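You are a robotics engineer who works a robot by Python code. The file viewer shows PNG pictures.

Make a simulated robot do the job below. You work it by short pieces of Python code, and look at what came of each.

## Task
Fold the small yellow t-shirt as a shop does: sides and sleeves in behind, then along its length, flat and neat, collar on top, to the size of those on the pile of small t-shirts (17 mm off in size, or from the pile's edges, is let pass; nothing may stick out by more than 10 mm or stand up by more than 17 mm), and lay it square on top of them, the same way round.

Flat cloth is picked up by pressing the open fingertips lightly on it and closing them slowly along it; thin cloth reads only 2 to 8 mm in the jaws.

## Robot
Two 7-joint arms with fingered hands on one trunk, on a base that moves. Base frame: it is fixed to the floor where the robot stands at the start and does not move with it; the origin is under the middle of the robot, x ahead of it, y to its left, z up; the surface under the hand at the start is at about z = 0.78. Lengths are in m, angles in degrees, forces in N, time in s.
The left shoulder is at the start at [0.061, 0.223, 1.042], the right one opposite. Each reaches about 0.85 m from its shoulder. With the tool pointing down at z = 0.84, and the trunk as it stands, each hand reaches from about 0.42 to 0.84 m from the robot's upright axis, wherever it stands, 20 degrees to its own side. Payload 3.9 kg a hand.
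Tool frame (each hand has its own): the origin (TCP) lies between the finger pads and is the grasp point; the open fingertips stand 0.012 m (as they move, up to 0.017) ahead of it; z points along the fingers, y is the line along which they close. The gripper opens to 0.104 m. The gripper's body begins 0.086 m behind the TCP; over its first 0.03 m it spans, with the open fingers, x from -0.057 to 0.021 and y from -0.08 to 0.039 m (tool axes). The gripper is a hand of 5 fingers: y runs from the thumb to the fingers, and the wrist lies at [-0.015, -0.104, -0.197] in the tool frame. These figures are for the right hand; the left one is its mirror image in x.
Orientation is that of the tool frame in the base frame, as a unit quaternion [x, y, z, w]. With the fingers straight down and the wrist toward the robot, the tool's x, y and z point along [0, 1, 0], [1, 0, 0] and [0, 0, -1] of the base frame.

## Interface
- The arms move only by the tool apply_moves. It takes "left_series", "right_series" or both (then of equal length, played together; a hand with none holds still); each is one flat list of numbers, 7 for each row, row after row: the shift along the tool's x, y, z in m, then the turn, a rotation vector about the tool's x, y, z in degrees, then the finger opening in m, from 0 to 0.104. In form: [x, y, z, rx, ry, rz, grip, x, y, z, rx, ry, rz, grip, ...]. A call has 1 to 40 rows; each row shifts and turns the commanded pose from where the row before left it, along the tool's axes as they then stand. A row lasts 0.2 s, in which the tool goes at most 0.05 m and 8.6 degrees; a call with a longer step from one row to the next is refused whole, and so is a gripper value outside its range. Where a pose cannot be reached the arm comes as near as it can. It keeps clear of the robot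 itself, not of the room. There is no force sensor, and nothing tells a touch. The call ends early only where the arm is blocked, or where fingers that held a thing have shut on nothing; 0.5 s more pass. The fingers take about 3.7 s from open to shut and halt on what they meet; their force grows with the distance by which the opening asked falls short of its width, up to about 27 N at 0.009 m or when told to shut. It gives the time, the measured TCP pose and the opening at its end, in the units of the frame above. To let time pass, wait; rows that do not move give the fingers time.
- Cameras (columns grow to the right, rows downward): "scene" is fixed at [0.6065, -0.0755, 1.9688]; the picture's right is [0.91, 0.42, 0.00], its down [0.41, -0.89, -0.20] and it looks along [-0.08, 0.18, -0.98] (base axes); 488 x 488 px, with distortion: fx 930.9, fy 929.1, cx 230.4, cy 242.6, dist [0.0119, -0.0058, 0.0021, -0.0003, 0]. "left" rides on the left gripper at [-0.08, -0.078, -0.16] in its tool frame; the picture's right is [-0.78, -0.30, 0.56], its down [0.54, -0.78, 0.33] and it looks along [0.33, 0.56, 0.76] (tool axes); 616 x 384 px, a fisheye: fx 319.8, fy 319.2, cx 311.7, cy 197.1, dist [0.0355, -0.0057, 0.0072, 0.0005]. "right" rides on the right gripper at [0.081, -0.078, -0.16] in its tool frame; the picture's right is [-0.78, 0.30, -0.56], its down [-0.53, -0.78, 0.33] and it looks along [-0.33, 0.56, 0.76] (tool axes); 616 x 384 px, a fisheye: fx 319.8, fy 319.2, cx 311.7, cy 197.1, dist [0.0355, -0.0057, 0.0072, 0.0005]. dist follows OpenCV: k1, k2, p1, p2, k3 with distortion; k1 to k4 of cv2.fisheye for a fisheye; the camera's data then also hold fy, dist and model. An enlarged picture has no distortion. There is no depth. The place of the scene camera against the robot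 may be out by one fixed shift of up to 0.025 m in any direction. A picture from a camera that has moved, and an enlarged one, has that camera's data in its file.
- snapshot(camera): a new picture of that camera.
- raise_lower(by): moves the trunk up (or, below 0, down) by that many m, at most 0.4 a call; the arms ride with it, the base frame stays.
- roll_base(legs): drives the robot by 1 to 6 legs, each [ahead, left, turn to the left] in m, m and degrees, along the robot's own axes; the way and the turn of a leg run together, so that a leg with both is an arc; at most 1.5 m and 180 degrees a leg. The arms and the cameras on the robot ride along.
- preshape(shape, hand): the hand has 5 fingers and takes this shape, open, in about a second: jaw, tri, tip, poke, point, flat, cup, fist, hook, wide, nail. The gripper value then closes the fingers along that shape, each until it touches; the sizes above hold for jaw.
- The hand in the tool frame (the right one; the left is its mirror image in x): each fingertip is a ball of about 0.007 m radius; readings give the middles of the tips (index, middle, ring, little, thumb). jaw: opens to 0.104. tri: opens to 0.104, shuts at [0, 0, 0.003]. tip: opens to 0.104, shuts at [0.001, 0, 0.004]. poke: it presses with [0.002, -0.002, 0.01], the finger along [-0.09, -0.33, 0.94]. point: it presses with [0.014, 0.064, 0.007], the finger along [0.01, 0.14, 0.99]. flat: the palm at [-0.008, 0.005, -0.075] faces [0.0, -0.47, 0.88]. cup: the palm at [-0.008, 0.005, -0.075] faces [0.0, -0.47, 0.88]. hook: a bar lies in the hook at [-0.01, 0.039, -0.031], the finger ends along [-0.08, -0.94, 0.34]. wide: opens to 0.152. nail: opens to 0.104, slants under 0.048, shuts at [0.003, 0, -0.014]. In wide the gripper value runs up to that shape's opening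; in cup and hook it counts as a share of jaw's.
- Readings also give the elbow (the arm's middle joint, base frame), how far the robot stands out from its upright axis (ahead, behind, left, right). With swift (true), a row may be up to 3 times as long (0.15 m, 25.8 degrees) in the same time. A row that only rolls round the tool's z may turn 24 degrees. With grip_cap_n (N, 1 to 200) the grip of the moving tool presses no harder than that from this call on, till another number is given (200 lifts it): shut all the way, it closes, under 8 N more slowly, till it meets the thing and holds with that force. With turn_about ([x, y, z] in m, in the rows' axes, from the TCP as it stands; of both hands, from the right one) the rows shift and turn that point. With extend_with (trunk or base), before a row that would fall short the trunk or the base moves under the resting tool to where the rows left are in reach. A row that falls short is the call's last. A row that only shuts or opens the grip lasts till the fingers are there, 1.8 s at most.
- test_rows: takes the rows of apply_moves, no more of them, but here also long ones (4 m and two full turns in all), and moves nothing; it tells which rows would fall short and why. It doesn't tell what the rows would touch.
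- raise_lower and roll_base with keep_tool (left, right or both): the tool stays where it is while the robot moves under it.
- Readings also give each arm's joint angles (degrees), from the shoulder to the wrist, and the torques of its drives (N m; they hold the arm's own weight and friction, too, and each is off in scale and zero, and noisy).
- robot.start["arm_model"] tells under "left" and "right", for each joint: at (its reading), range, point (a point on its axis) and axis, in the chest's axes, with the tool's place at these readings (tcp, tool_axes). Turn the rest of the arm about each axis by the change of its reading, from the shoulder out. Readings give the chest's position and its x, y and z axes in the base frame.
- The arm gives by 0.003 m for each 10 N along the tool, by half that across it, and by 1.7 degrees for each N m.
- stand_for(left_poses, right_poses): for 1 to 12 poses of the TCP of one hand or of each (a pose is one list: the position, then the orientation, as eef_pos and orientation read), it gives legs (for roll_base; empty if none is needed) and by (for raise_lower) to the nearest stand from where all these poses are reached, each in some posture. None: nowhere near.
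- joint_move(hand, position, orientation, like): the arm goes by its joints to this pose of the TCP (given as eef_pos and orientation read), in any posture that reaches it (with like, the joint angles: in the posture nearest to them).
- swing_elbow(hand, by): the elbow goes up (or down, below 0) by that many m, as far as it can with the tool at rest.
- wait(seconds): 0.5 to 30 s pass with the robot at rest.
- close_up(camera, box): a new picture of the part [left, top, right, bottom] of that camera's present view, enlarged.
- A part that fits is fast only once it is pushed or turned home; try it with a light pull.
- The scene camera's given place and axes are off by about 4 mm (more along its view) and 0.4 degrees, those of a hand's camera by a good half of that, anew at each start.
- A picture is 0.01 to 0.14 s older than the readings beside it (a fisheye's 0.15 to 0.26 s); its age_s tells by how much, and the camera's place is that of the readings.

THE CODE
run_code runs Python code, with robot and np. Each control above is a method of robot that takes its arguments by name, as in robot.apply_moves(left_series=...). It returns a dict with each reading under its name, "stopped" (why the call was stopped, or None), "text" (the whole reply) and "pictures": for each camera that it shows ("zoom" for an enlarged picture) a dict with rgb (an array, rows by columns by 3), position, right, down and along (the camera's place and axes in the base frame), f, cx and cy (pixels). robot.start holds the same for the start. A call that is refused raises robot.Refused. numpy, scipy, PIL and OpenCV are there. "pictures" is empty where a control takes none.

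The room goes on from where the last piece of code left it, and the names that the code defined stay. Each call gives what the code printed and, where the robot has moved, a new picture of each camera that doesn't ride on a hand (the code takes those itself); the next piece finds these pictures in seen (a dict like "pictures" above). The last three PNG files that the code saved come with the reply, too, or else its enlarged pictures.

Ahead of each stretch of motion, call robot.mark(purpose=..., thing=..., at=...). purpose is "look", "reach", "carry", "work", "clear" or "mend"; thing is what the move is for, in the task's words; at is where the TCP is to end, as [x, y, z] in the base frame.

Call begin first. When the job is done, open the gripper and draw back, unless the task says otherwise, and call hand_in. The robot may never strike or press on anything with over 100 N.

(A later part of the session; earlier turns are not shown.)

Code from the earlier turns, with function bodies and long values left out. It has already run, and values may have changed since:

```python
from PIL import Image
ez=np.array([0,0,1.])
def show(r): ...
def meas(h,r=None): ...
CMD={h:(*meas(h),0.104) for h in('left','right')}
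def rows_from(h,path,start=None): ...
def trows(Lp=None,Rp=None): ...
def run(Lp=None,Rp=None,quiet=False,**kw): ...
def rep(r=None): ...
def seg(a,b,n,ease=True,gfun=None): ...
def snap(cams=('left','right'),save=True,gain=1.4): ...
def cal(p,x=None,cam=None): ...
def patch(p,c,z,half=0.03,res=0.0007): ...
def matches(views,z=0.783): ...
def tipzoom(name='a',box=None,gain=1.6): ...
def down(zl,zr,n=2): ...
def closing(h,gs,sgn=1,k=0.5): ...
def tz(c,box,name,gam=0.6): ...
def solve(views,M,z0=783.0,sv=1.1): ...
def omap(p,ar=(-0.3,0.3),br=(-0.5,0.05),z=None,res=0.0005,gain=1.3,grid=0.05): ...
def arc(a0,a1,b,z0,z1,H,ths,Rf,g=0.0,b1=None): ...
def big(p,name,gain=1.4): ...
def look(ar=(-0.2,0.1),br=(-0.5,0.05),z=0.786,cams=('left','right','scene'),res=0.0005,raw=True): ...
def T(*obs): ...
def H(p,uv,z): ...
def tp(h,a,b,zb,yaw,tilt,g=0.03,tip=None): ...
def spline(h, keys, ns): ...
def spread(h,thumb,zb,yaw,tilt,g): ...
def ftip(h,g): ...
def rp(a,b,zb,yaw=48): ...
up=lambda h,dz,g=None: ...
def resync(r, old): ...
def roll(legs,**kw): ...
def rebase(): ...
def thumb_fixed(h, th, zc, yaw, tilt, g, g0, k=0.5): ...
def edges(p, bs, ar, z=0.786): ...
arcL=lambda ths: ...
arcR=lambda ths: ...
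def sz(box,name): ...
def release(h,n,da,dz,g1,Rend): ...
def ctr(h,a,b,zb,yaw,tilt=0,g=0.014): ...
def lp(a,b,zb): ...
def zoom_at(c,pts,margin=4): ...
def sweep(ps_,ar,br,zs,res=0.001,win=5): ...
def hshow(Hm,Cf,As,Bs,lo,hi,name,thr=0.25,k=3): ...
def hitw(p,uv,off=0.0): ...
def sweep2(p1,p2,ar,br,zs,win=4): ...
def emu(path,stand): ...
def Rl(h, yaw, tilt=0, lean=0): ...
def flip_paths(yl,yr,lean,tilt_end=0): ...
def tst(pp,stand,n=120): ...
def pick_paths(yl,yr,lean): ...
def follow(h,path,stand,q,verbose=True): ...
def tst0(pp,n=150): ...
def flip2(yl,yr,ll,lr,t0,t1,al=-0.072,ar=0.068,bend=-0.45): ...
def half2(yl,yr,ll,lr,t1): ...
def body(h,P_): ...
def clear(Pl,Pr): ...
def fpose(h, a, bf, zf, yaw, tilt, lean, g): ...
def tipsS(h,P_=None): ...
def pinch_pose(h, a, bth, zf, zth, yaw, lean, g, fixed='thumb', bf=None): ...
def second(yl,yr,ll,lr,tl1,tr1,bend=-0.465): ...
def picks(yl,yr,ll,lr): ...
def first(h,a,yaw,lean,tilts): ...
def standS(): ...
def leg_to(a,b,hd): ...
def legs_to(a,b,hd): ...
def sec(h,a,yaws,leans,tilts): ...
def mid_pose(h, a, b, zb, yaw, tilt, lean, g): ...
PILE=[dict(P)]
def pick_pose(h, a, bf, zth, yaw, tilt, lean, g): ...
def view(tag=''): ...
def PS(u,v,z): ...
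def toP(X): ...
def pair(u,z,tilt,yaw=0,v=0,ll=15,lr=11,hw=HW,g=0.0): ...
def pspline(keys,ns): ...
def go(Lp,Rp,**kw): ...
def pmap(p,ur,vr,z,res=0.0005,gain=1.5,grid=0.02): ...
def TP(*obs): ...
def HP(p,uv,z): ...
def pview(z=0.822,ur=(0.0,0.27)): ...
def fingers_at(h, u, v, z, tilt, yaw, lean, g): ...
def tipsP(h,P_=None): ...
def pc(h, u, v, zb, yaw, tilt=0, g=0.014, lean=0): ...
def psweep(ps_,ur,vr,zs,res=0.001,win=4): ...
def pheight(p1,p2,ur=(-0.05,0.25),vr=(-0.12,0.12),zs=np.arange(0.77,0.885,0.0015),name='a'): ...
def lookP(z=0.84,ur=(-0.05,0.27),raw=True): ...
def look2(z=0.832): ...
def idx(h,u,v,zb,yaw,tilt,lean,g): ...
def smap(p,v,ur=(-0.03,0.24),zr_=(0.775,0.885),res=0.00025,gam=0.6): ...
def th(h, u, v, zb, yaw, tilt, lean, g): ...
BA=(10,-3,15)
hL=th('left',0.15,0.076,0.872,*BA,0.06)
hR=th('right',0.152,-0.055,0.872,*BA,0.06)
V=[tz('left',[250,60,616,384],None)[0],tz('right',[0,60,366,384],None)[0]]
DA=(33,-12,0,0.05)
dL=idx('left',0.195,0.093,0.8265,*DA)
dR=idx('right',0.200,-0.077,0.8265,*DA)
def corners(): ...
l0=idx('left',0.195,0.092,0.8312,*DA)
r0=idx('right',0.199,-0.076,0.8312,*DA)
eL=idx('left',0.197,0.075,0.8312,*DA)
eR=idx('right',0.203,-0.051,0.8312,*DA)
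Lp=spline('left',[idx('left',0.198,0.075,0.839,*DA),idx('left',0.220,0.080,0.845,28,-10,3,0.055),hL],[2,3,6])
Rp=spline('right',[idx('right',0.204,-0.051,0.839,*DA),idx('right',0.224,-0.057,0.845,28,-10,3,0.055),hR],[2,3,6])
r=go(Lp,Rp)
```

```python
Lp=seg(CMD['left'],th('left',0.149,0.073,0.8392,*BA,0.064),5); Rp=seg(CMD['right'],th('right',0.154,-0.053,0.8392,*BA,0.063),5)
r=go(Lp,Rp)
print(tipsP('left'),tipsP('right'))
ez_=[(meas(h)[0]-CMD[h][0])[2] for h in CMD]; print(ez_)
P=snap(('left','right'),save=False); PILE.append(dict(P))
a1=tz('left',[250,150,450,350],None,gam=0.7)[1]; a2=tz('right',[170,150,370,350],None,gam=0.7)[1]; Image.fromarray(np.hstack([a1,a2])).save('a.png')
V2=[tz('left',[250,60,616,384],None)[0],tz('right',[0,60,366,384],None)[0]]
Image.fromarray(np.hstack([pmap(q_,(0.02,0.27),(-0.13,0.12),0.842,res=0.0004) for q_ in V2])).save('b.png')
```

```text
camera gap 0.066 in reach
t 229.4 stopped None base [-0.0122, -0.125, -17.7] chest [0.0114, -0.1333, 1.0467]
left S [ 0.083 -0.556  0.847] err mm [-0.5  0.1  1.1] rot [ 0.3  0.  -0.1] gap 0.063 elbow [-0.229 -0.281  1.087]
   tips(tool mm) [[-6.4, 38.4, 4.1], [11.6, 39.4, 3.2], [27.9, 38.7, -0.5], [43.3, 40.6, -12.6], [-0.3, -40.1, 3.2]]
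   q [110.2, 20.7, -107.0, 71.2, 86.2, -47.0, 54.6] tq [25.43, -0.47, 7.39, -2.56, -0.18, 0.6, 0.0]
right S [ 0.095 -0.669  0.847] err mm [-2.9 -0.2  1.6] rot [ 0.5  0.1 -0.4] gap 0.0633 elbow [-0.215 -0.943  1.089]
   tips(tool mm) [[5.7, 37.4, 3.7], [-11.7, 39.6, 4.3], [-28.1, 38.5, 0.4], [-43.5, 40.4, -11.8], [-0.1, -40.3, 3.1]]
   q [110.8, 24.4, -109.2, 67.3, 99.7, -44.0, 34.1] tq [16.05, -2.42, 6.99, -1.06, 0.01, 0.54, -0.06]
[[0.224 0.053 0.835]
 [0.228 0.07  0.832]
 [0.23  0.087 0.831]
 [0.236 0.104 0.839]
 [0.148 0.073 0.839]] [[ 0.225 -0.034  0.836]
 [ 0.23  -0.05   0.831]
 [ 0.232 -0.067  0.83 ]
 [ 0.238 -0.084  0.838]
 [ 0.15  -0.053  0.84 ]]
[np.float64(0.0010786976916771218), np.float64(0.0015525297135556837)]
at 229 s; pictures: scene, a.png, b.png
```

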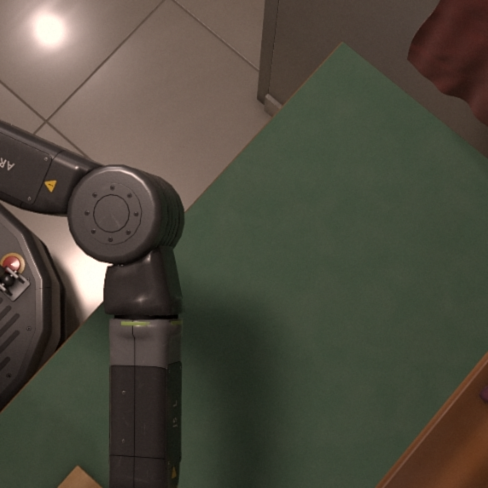

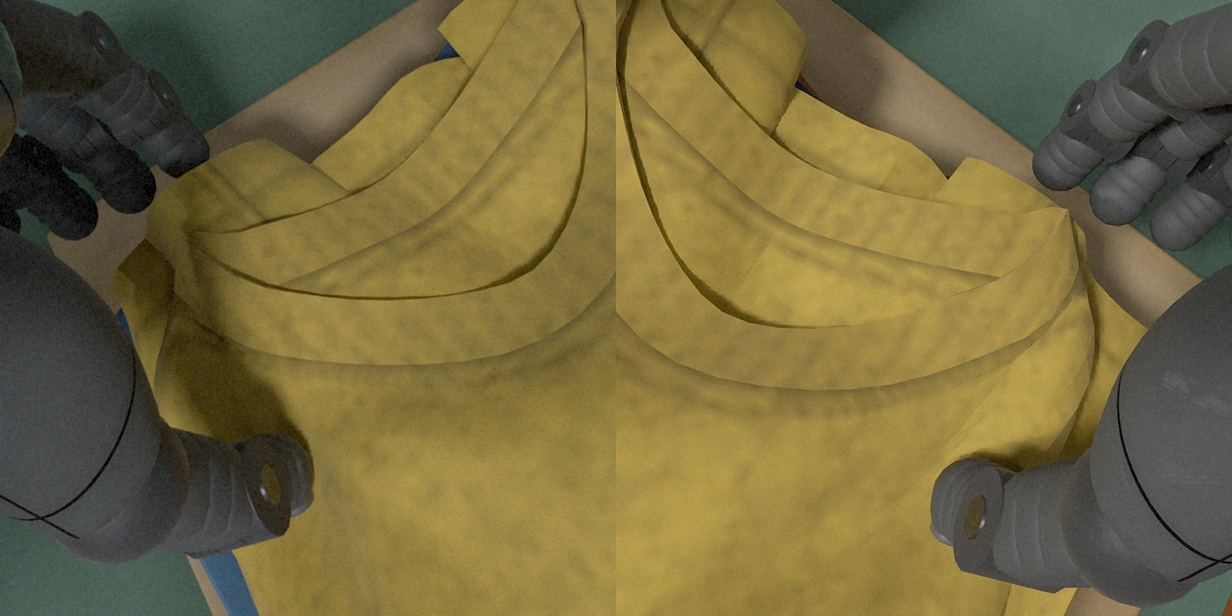

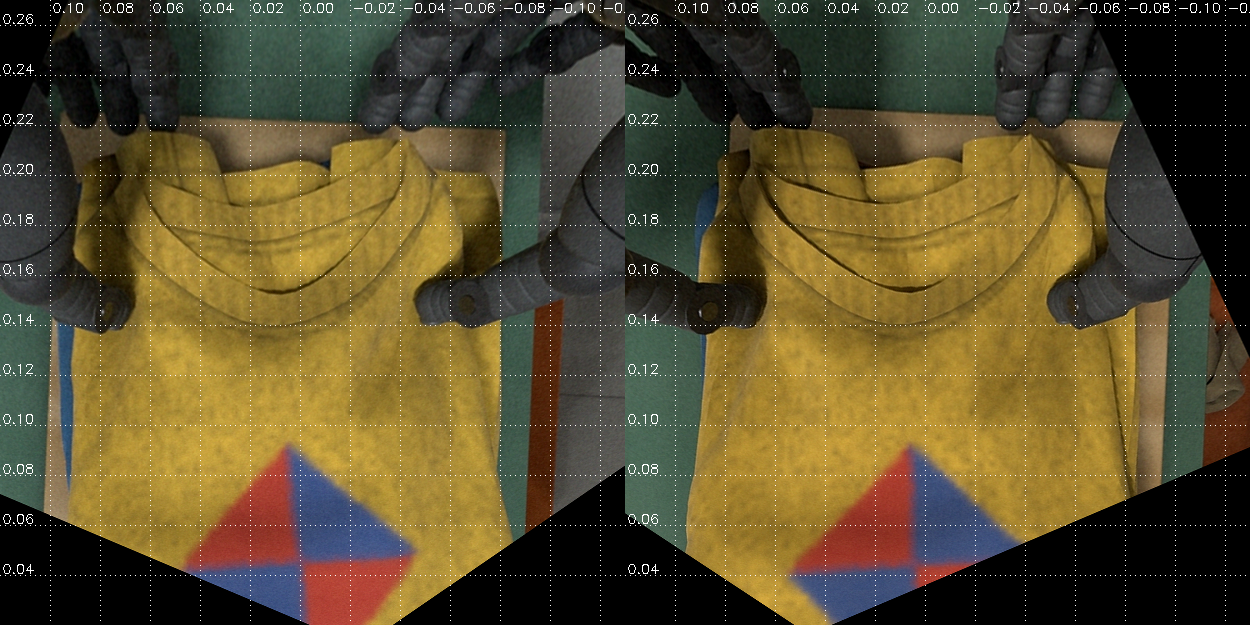

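```python
n=5
Lp=[th('left',0.149+0.022*i/n,0.073+0.002*i/n,0.8388,*BA,0.064-0.021*i/n) for i in range(1,n+1)]
Rp=[th('right',0.154+0.016*i/n,-0.053-0.006*i/n,0.8388,*BA,0.063-0.0155*i/n) for i in range(1,n+1)]
robot.mark(purpose='work',thing='yellow t-shirt: draw the collar over the hem',at=[float(x) for x in Rp[-1][0]])
r=go(Lp,Rp,grip_cap_n=12)
print(tipsP('left')[[0,4]],tipsP('right')[[0,4]])
P=snap(('left','right'),save=False); PILE.append(dict(P))
a1=tz('left',[250,150,450,350],None,gam=0.7)[1]; a2=tz('right',[170,150,370,350],None,gam=0.7)[1]; Image.fromarray(np.hstack([a1,a2])).save('a.png')
V2=[tz('left',[250,60,616,384],None)[0],tz('right',[0,60,366,384],None)[0]]
Image.fromarray(np.hstack([pmap(q_,(0.02,0.27),(-0.13,0.12),0.842,res=0.0004) for q_ in V2])).save('b.png')
```

```text
camera gap 0.068 in reach
t 230.9 stopped None base [-0.0122, -0.125, -17.7] chest [0.0112, -0.1332, 1.0466]
left S [ 0.094 -0.551  0.846] err mm [-0.4 -0.   0.3] rot [ 0.4 -0.  -0.2] gap 0.0445 elbow [-0.227 -0.286  1.082]
   tips(tool mm) [[-5.6, 27.5, 3.7], [11.1, 29.0, 3.9], [28.1, 27.0, -0.3], [42.4, 29.0, -12.5], [1.0, -31.1, 3.7]]
   q [109.1, 19.8, -105.9, 67.3, 87.9, -47.3, 50.8] tq [27.91, 0.64, 7.52, -1.74, -0.35, 0.99, 0.0]
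right S [ 0.104 -0.676  0.847] err mm [-3.1  0.1  1.1] rot [ 0.7  0.1 -0.4] gap 0.0448 elbow [-0.213 -0.941  1.084]
   tips(tool mm) [[5.8, 28.4, 3.5], [-10.7, 29.2, 3.6], [-27.5, 26.4, 0.4], [-42.4, 30.0, -12.1], [0.5, -29.2, 3.0]]
   q [109.7, 24.0, -107.9, 64.2, 101.1, -44.9, 30.8] tq [17.18, -1.42, 6.84, -0.59, -0.2, 0.86, 0.08]
[[0.225 0.06  0.836]
 [0.169 0.076 0.837]] [[ 0.225 -0.042  0.836]
 [ 0.169 -0.058  0.839]]
at 232 s; pictures: scene, a.png, b.png
```

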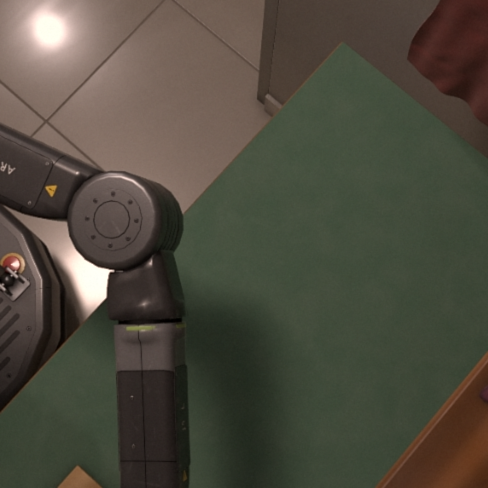

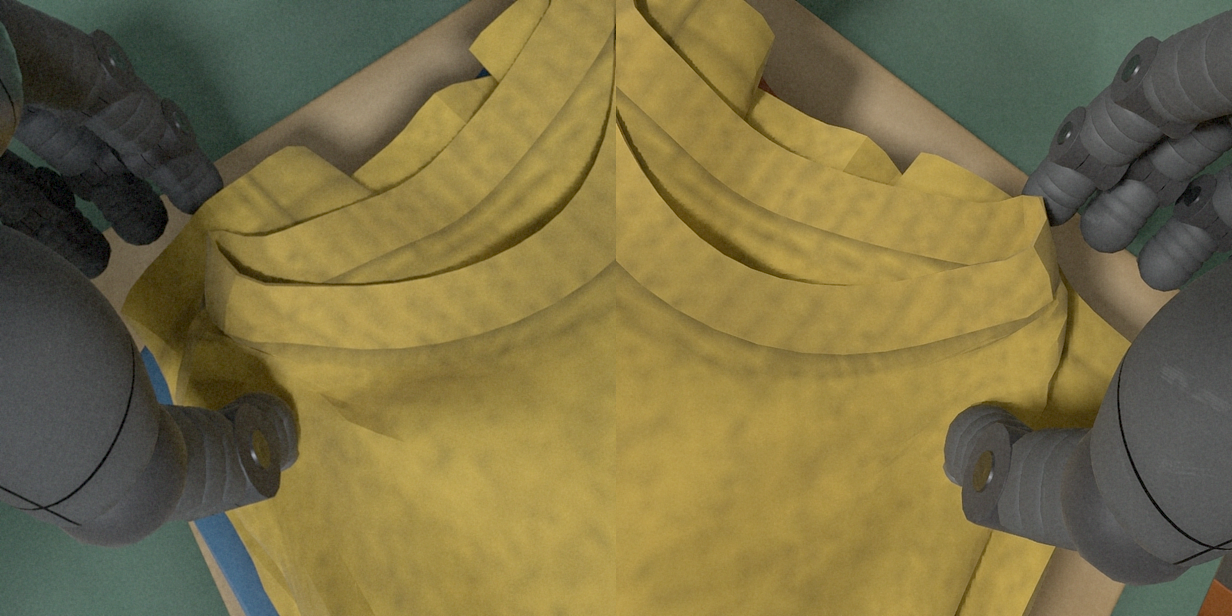

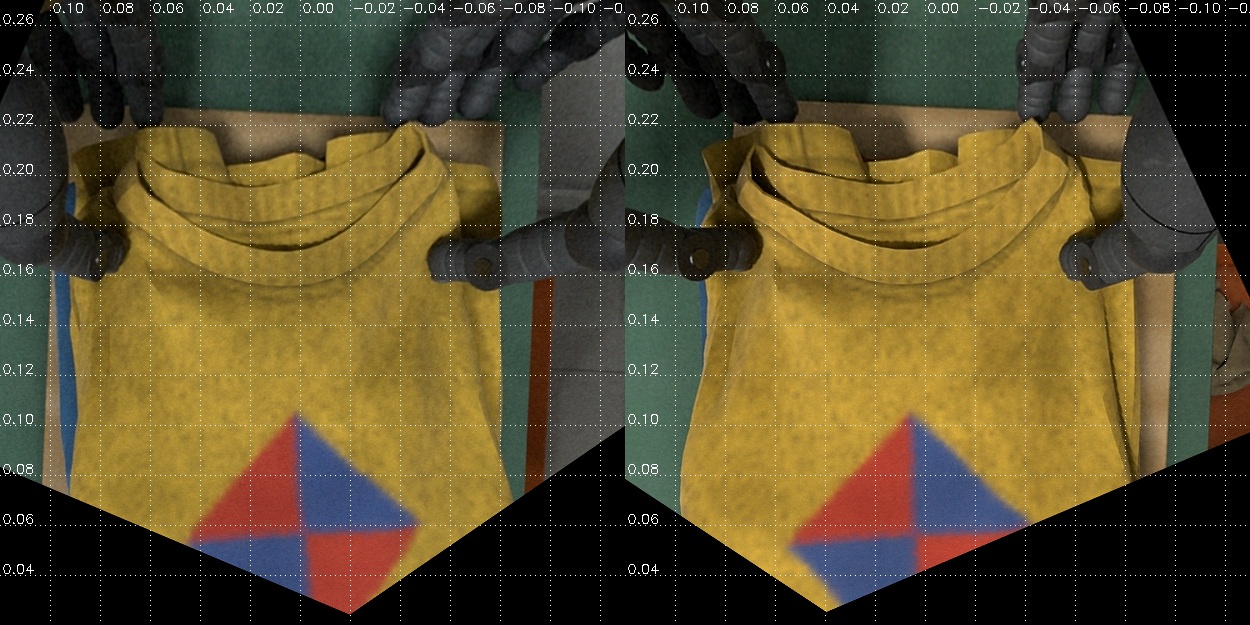

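```python
oL=pc('left',0.085,0.135,0.905,38,0,0.03); oR=pc('right',0.085,-0.12,0.905,38,0,0.03)
Lp=spline('left',[(CMD['left'][0]+0.03*ez,CMD['left'][1],CMD['left'][2]),oL],[3,8]); Rp=spline('right',[(CMD['right'][0]+0.03*ez,CMD['right'][1],CMD['right'][2]),oR],[3,8])
robot.mark(purpose='clear',thing='yellow t-shirt on the pile',at=[float(x) for x in oR[0]])
r=go(Lp,Rp,grip_cap_n=200)
def overview(z=0.845):
    P=snap(('left','right'),save=False); PILE.append(dict(P)); big(P['left'],'left',1.5); big(P['right'],'right',1.5)
    pts=[PS(-0.02,0.1,0.84),PS(-0.02,-0.09,0.84),PS(0.23,0.1,0.84),PS(0.23,-0.09,0.84)]
    zz=[zoom_at(c,pts) for c in('left','right')]
    Image.fromarray(np.hstack([pmap(q_,(-0.04,0.26),(-0.12,0.13),z,res=0.0004) for q_ in zz])).save('b.png'); return P,zz
if r: P,V=overview()
```

```text
camera gap 0.077 in reach
t 235.1 stopped None base [-0.0122, -0.125, -17.7] chest [0.0111, -0.1333, 1.0459]
left S [-0.027 -0.498  0.916] err mm [-0.5  1.3  1.1] rot [ 0.2  0.1 -0.2] gap 0.0305 elbow [-0.292 -0.188  1.128]
   tips(tool mm) [[-6.2, 22.1, 3.9], [10.1, 23.0, 4.0], [27.7, 22.1, 0.4], [43.1, 23.8, -12.5], [0.5, -23.3, 3.1]]
   q [121.1, 39.4, -104.1, 100.4, 87.5, -53.5, 30.5] tq [22.91, -1.4, 9.48, -2.22, -0.13, 0.72, 0.1]
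right S [-0.006 -0.751  0.916] err mm [-2.2 -0.6  1. ] rot [-0.1  0.1 -0.1] gap 0.0305 elbow [-0.287 -1.05   1.123]
   tips(tool mm) [[6.7, 22.4, 4.1], [-11.6, 22.4, 4.2], [-27.5, 23.0, -0.6], [-42.7, 24.6, -12.3], [0.1, -22.9, 3.3]]
   q [122.1, 46.0, -107.0, 95.7, 100.2, -50.6, 7.5] tq [13.4, -4.1, 8.52, -0.99, 0.06, 0.69, 0.03]
at 235 s; pictures: scene, left.png, right.png, b.png
```

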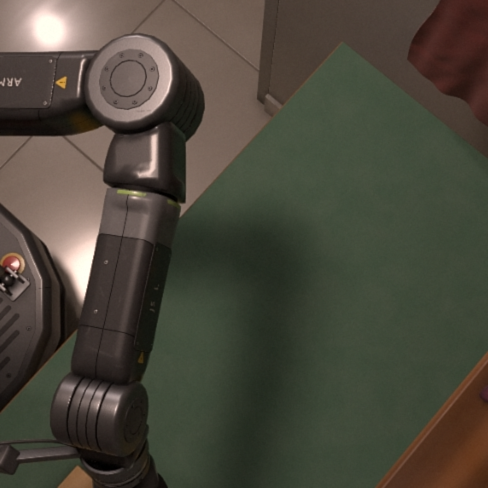

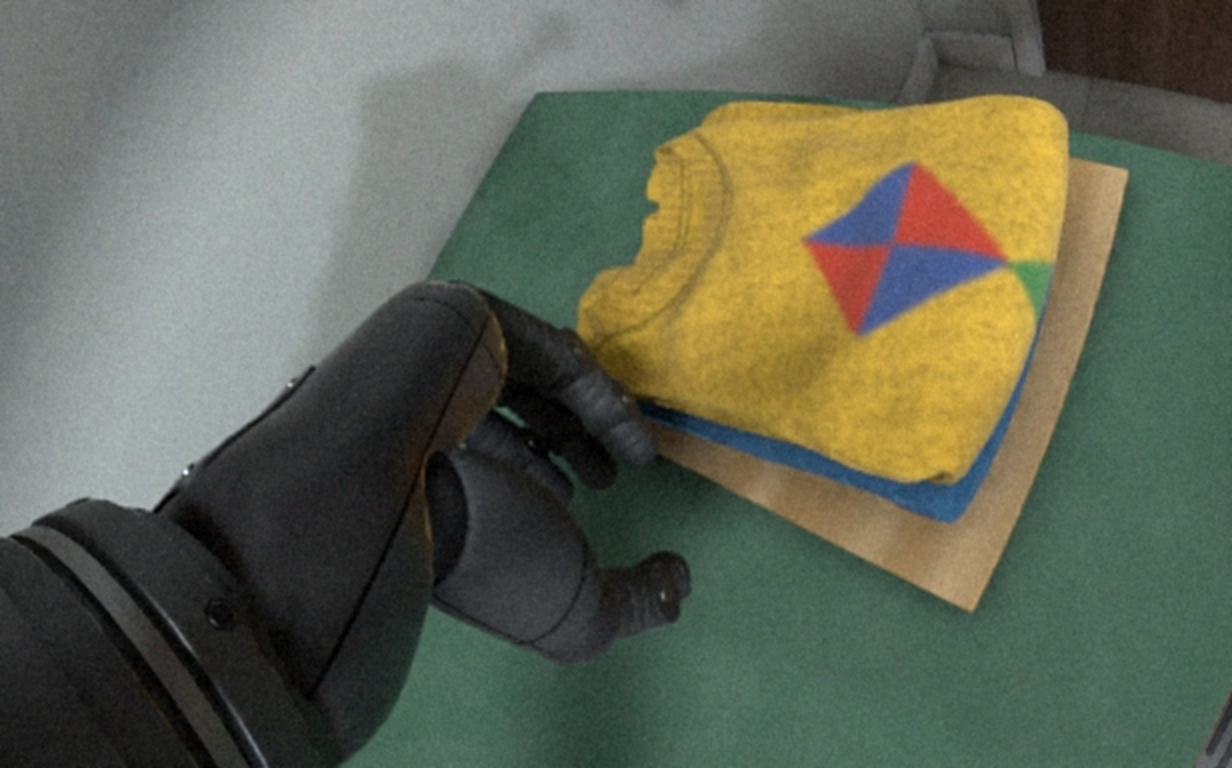

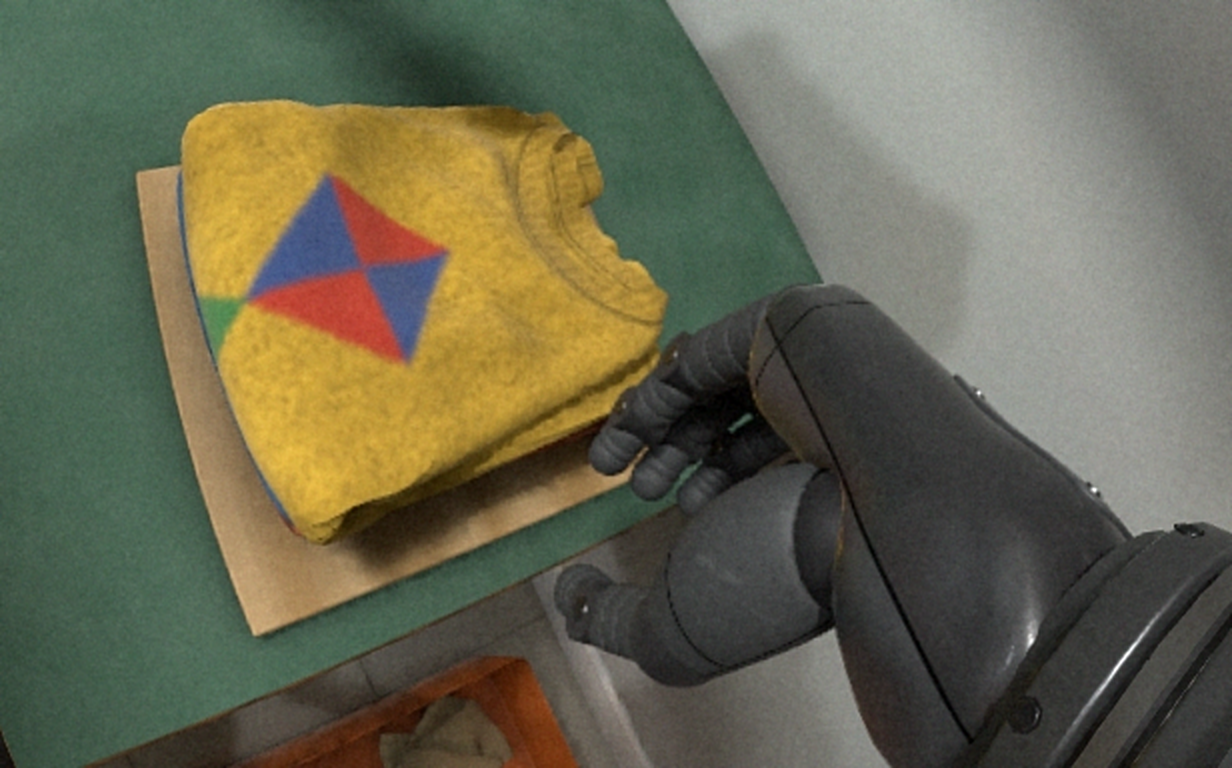

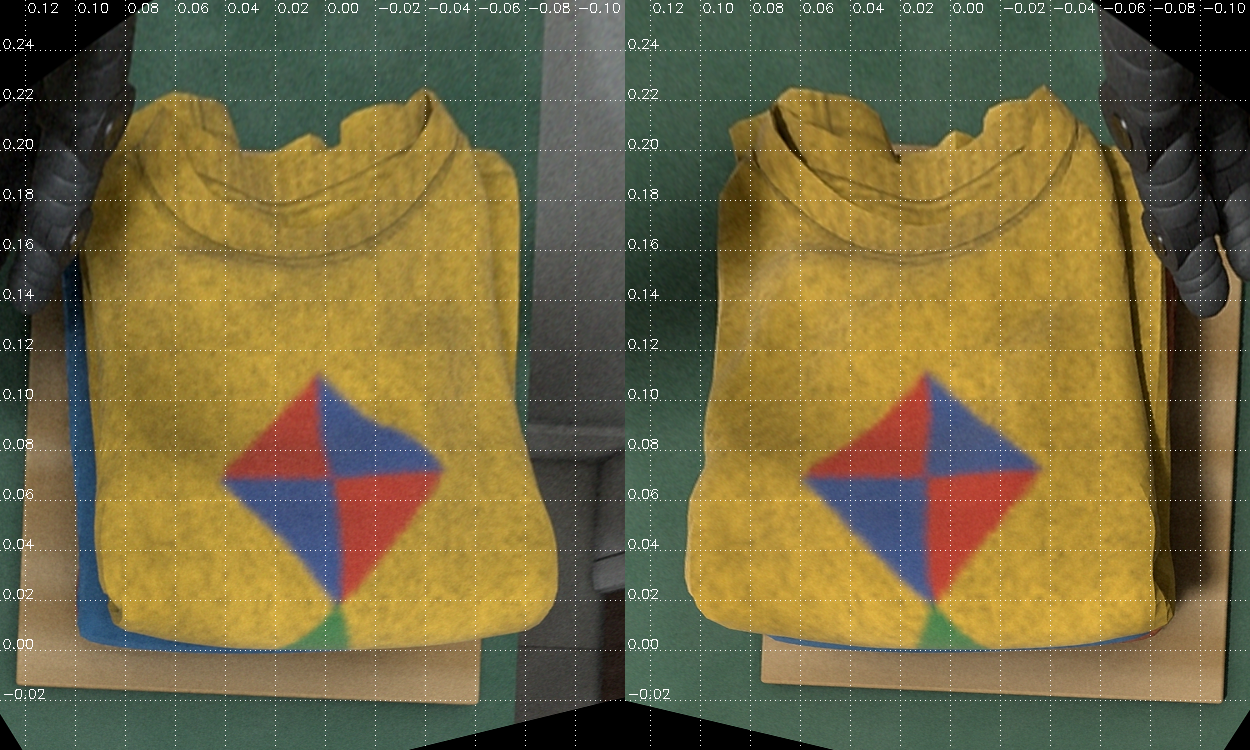

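```python
P,V=overview(0.845)
```

```text
at 235 s; pictures: left.png, right.png, b.png
```

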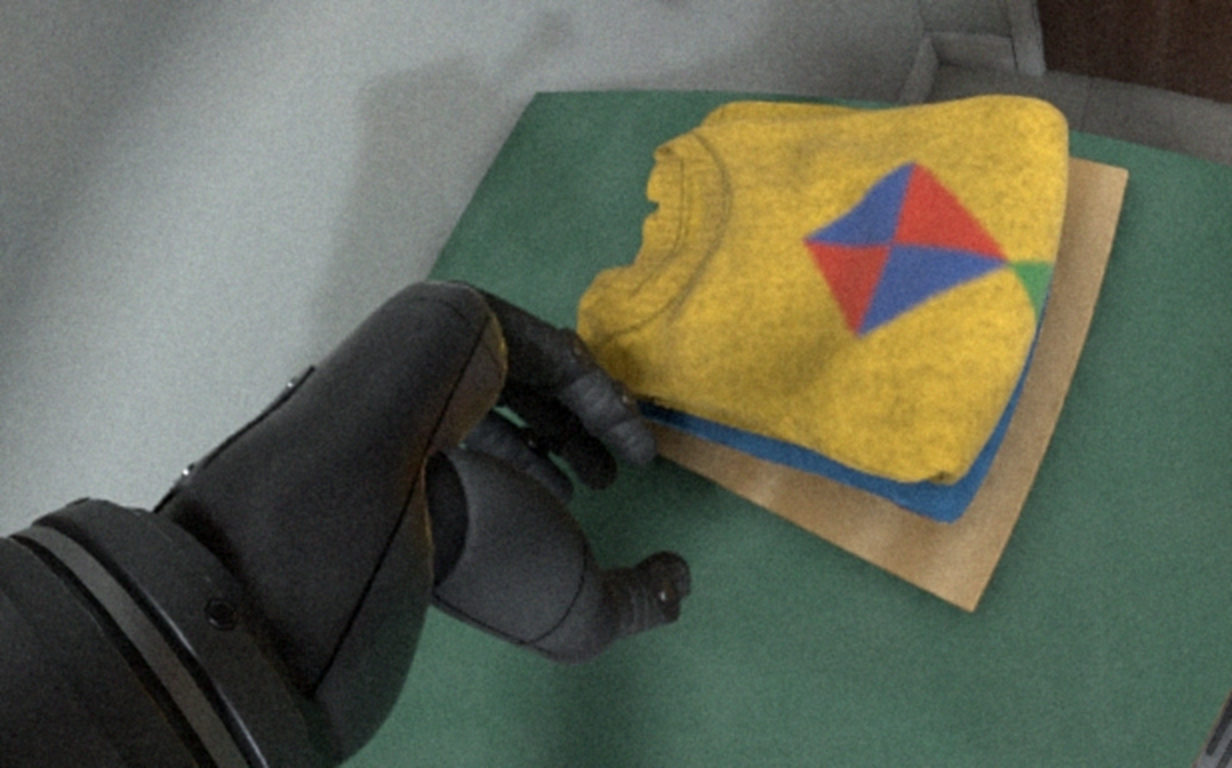

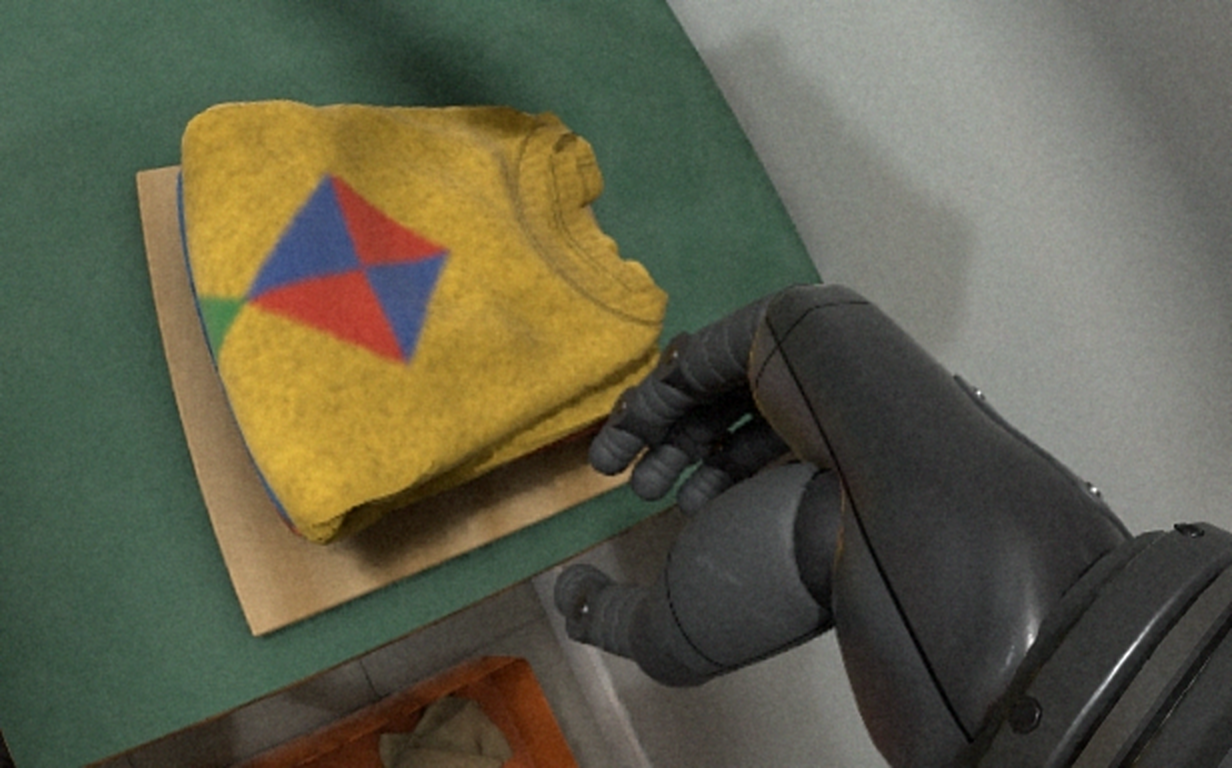

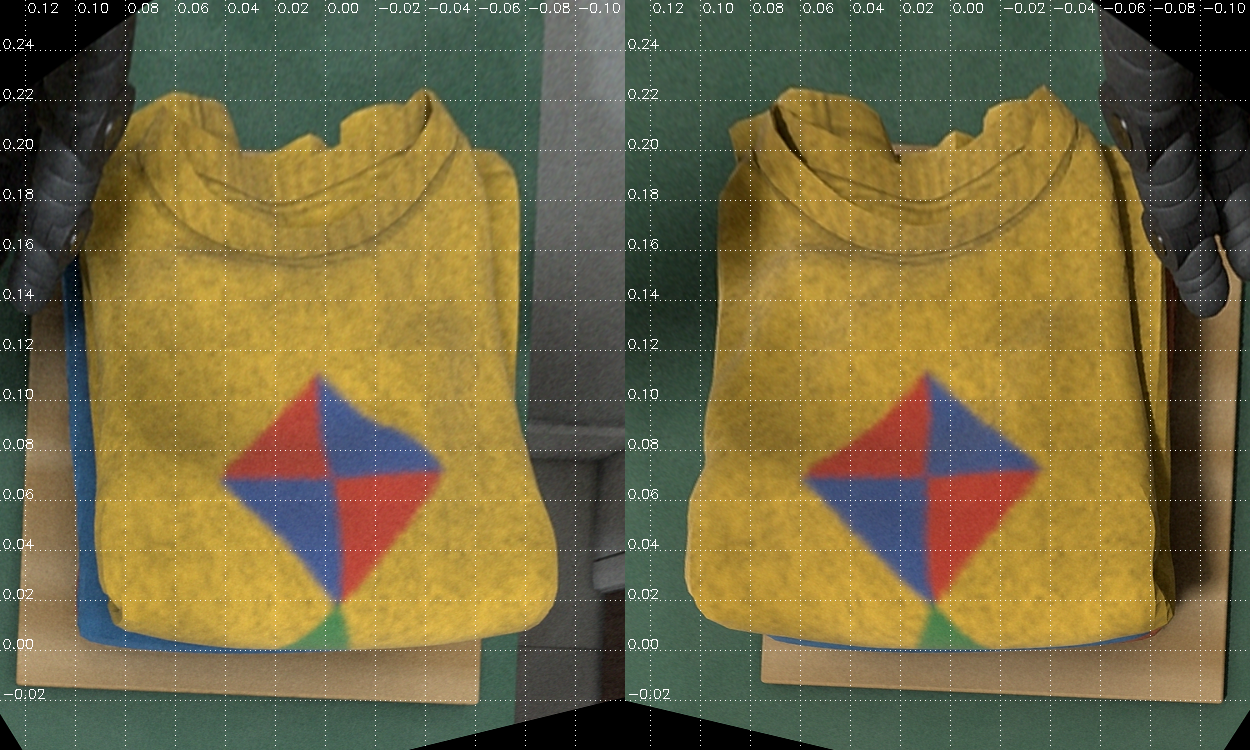

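```python
o=pheight(V[0],V[1],(-0.02,0.24),(-0.11,0.12),np.arange(0.80,0.885,0.001))
print([type(x) for x in o],[getattr(x,'shape',None) for x in o])
```

```text
shift (np.float32(0.5846109), np.float64(-0.001))
[<class 'numpy.ndarray'>, <class 'numpy.ndarray'>, <class 'numpy.ndarray'>, <class 'numpy.ndarray'>] [(260, 230), (260, 230), (260,), (230,)]
at 235 s; pictures: a.png
```

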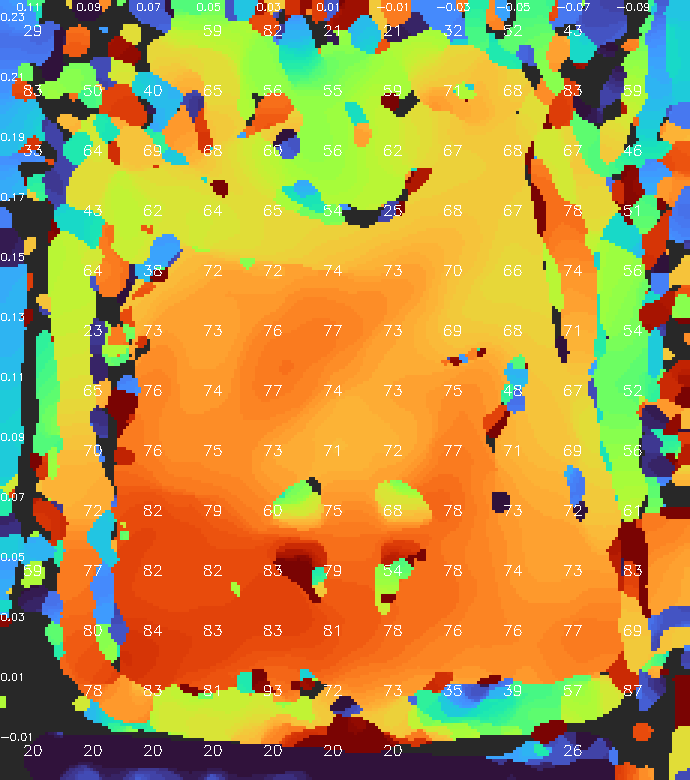

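```python
print(len(PILE))
for i,d in enumerate(PILE):
    print(i,{k:toP(np.array(v['position'])).round(3).tolist() for k,v in d.items()})
Hm,Cf,As,Bs=o
A_,B_=np.meshgrid(As,Bs,indexing='ij')
m=(Cf>0.45)&(A_>0.012)&(A_<0.15)&(B_>-0.07)&(B_<0.075)
print(np.percentile(Hm[m],[5,25,50,75,90,95,98]))
```

```text
25
0 {'left': [0.086, 0.139, 0.997], 'right': [0.103, 0.148, 0.99]}
1 {'left': [-0.015, -0.076, 1.235], 'right': [0.034, -0.114, 1.232]}
2 {'left': [0.16, 0.041, 1.21], 'right': [0.16, -0.023, 1.205]}
3 {'left': [-0.018, 0.044, 1.079], 'right': [-0.018, -0.021, 1.076]}
4 {'left': [-0.13, 0.045, 0.983], 'right': [-0.129, -0.022, 0.981]}
5 {'left': [-0.13, 0.046, 1.006], 'right': [-0.131, -0.022, 1.003]}
6 {'left': [0.014, 0.046, 1.065], 'right': [0.011, -0.036, 1.065]}
7 {'left': [0.033, 0.045, 1.008], 'right': [0.033, -0.035, 1.008]}
8 {'left': [0.055, 0.044, 1.008], 'right': [0.054, -0.038, 1.008]}
9 {'left': [0.062, 0.045, 1.009], 'right': [0.071, -0.054, 1.042]}
10 {'left': [0.062, 0.045, 1.008], 'right': [0.078, -0.008, 0.991]}
11 {'left': [0.057, 0.084, 1.054], 'right': [0.077, -0.058, 1.021]}
12 {'left': [0.057, 0.083, 1.054], 'right': [0.039, -0.218, 0.96]}
13 {'left': [0.056, 0.083, 1.055], 'right': [0.04, -0.184, 0.968]}
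14 {'left': [0.113, 0.048, 1.058], 'right': [0.113, -0.026, 1.057]}
15 {'left': [0.113, 0.048, 1.058], 'right': [0.095, -0.071, 1.019]}
16 {'left': [0.113, 0.047, 1.058], 'right': [0.092, -0.031, 1.017]}
17 {'left': [0.113, 0.048, 1.058], 'right': [0.112, -0.025, 1.058]}
18 {'left': [0.092, 0.071, 1.021], 'right': [0.095, -0.055, 1.02]}
19 {'left': [0.095, 0.054, 1.023], 'right': [0.097, -0.03, 1.022]}
20 {'left': [0.113, 0.047, 1.058], 'right': [0.113, -0.027, 1.058]}
21 {'left': [0.115, 0.044, 1.026], 'right': [0.116, -0.024, 1.026]}
22 {'left': [0.127, 0.048, 1.026], 'right': [0.125, -0.031, 1.026]}
23 {'left': [-0.027, 0.119, 1.076], 'right': [-0.03, -0.105, 1.075]}
24 {'left': [-0.027, 0.119, 1.076], 'right': [-0.03, -0.105, 1.075]}
[0.848 0.853 0.855 0.858 0.862 0.863 0.864]
at 235 s; pictures: none, as the robot has not moved
```

```python
big(PILE[0]['left'],'a',1.5); big(PILE[0]['right'],'b',1.5); big(PILE[1]['left'],'c',1.5)
```

```text
at 235 s; pictures: a.png, b.png, c.png
```

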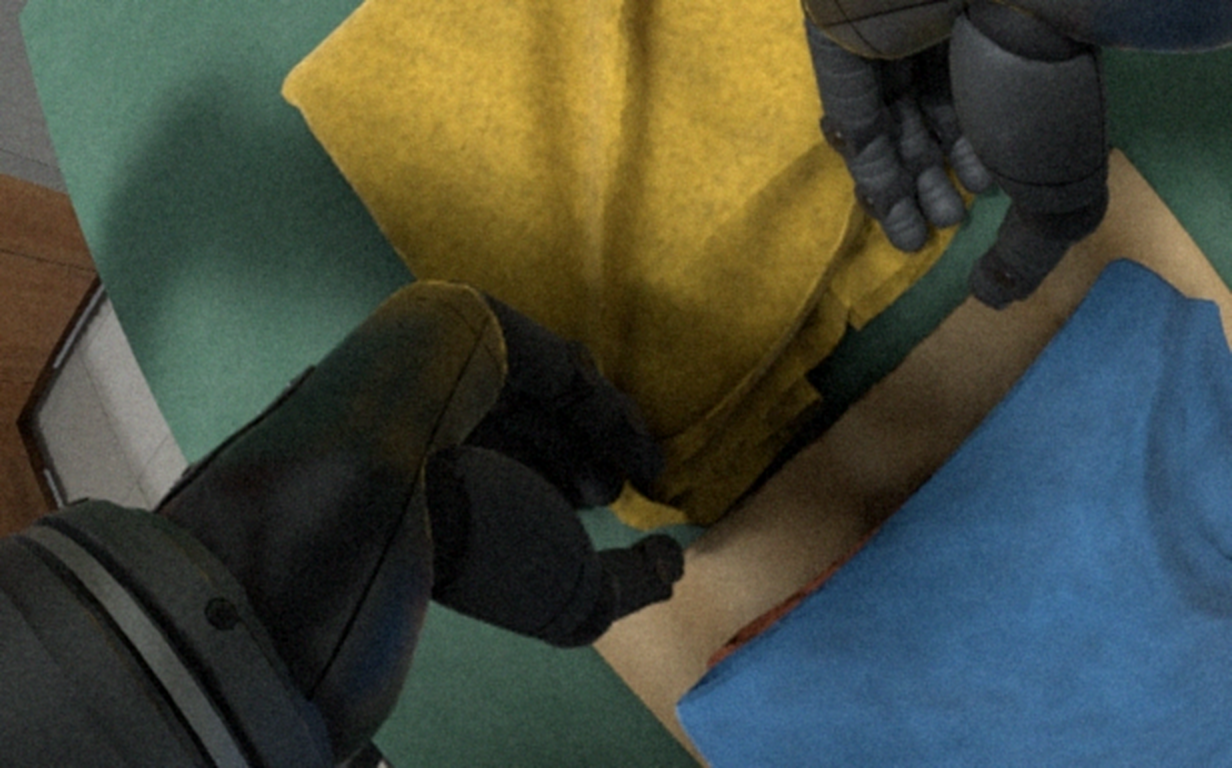

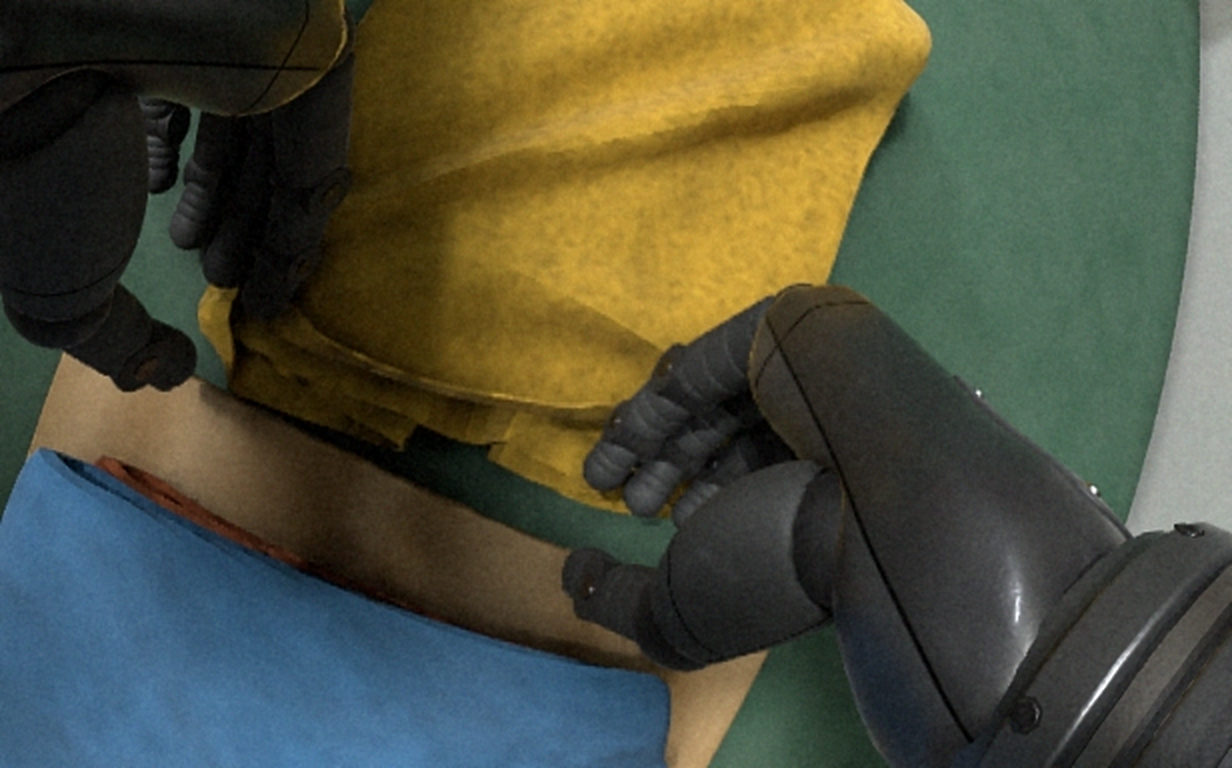

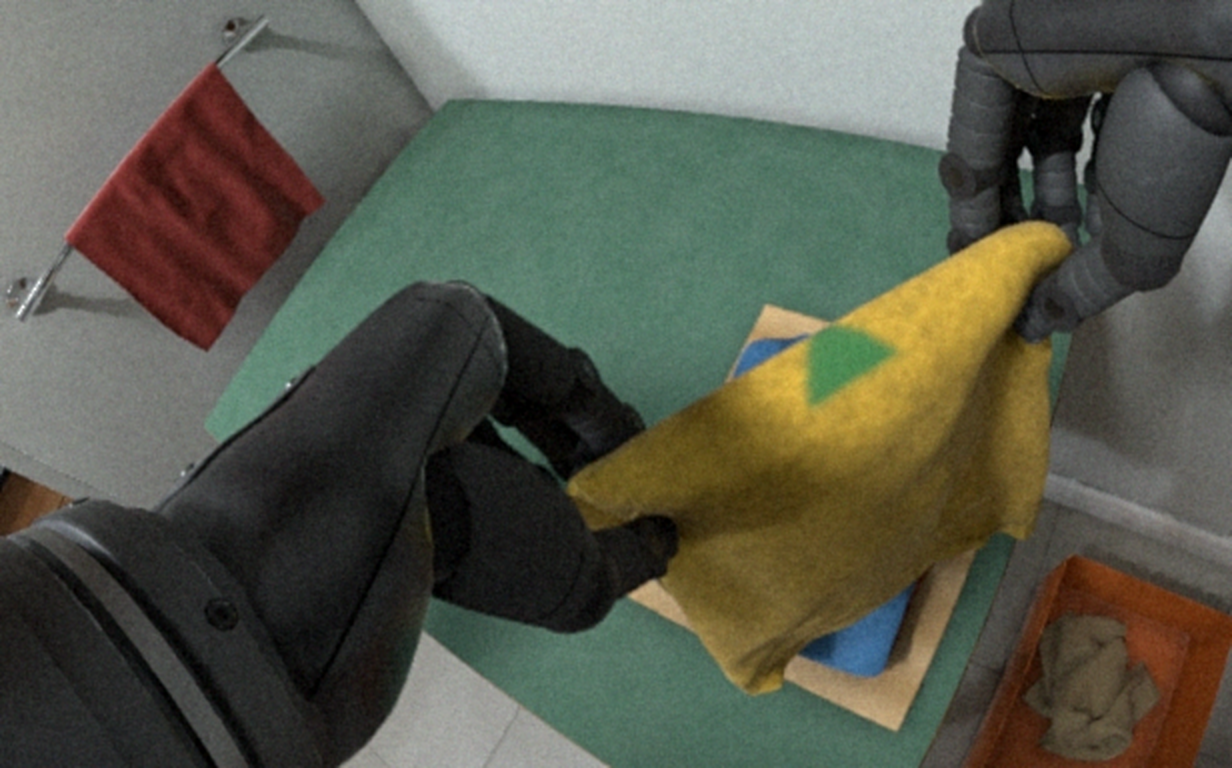

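```python
pl,iml=tz('left',[400,170,560,290],None,0.7); pr,imr=tz('right',[110,180,290,300],None,0.6)
Image.fromarray(iml).save('a.png'); Image.fromarray(imr).save('b.png')
Image.fromarray(np.vstack([smap(V[0],0.092),smap(V[1],-0.080)])).save('c.png')
```

```text
at 235 s; pictures: a.png, b.png, c.png
```

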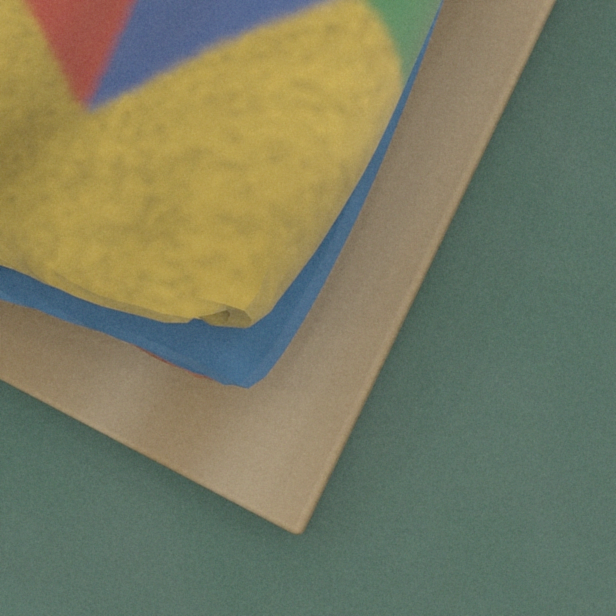

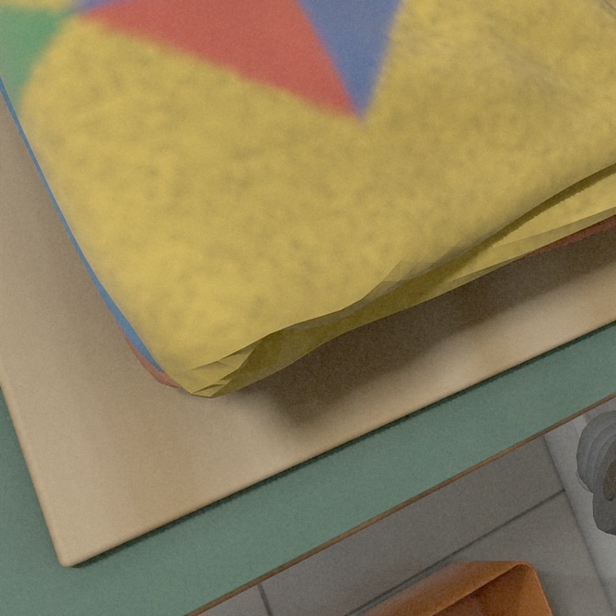

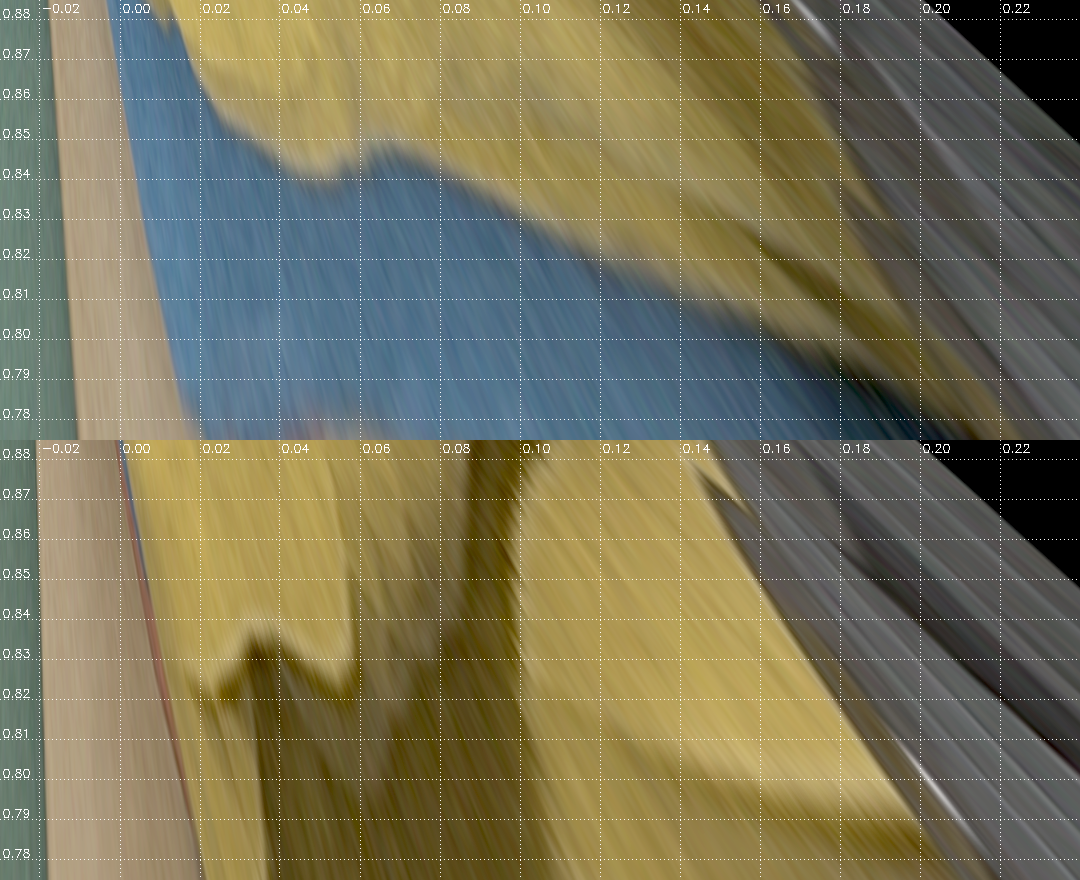

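```python
ims=[]
for c,pts in (('left',[PS(0.09,0.11,0.84),PS(0.09,0.05,0.84),PS(0.23,0.11,0.84),PS(0.23,0.05,0.84)]),('right',[PS(0.09,0.11,0.84),PS(0.09,0.05,0.84),PS(0.23,0.11,0.84),PS(0.23,0.05,0.84)]),
              ('left',[PS(0.09,-0.1,0.84),PS(0.09,-0.03,0.84),PS(0.23,-0.1,0.84),PS(0.23,-0.03,0.84)]),('right',[PS(0.09,-0.1,0.84),PS(0.09,-0.03,0.84),PS(0.23,-0.1,0.84),PS(0.23,-0.03,0.84)])):
    ims.append(zoom_at(c,pts))
g=lambda p:(255*(p['rgb']/255.)**0.75*1.15).clip(0,255).astype(np.uint8)
Image.fromarray(np.hstack([g(ims[0]),g(ims[1])])).save('a.png'); Image.fromarray(np.hstack([g(ims[2]),g(ims[3])])).save('b.png')
s=robot.snapshot(camera='scene')['pictures']['scene']; Image.fromarray(s['rgb']).resize((976,976)).save('c.png')
```

```text
at 235 s; pictures: a.png, b.png, c.png
```

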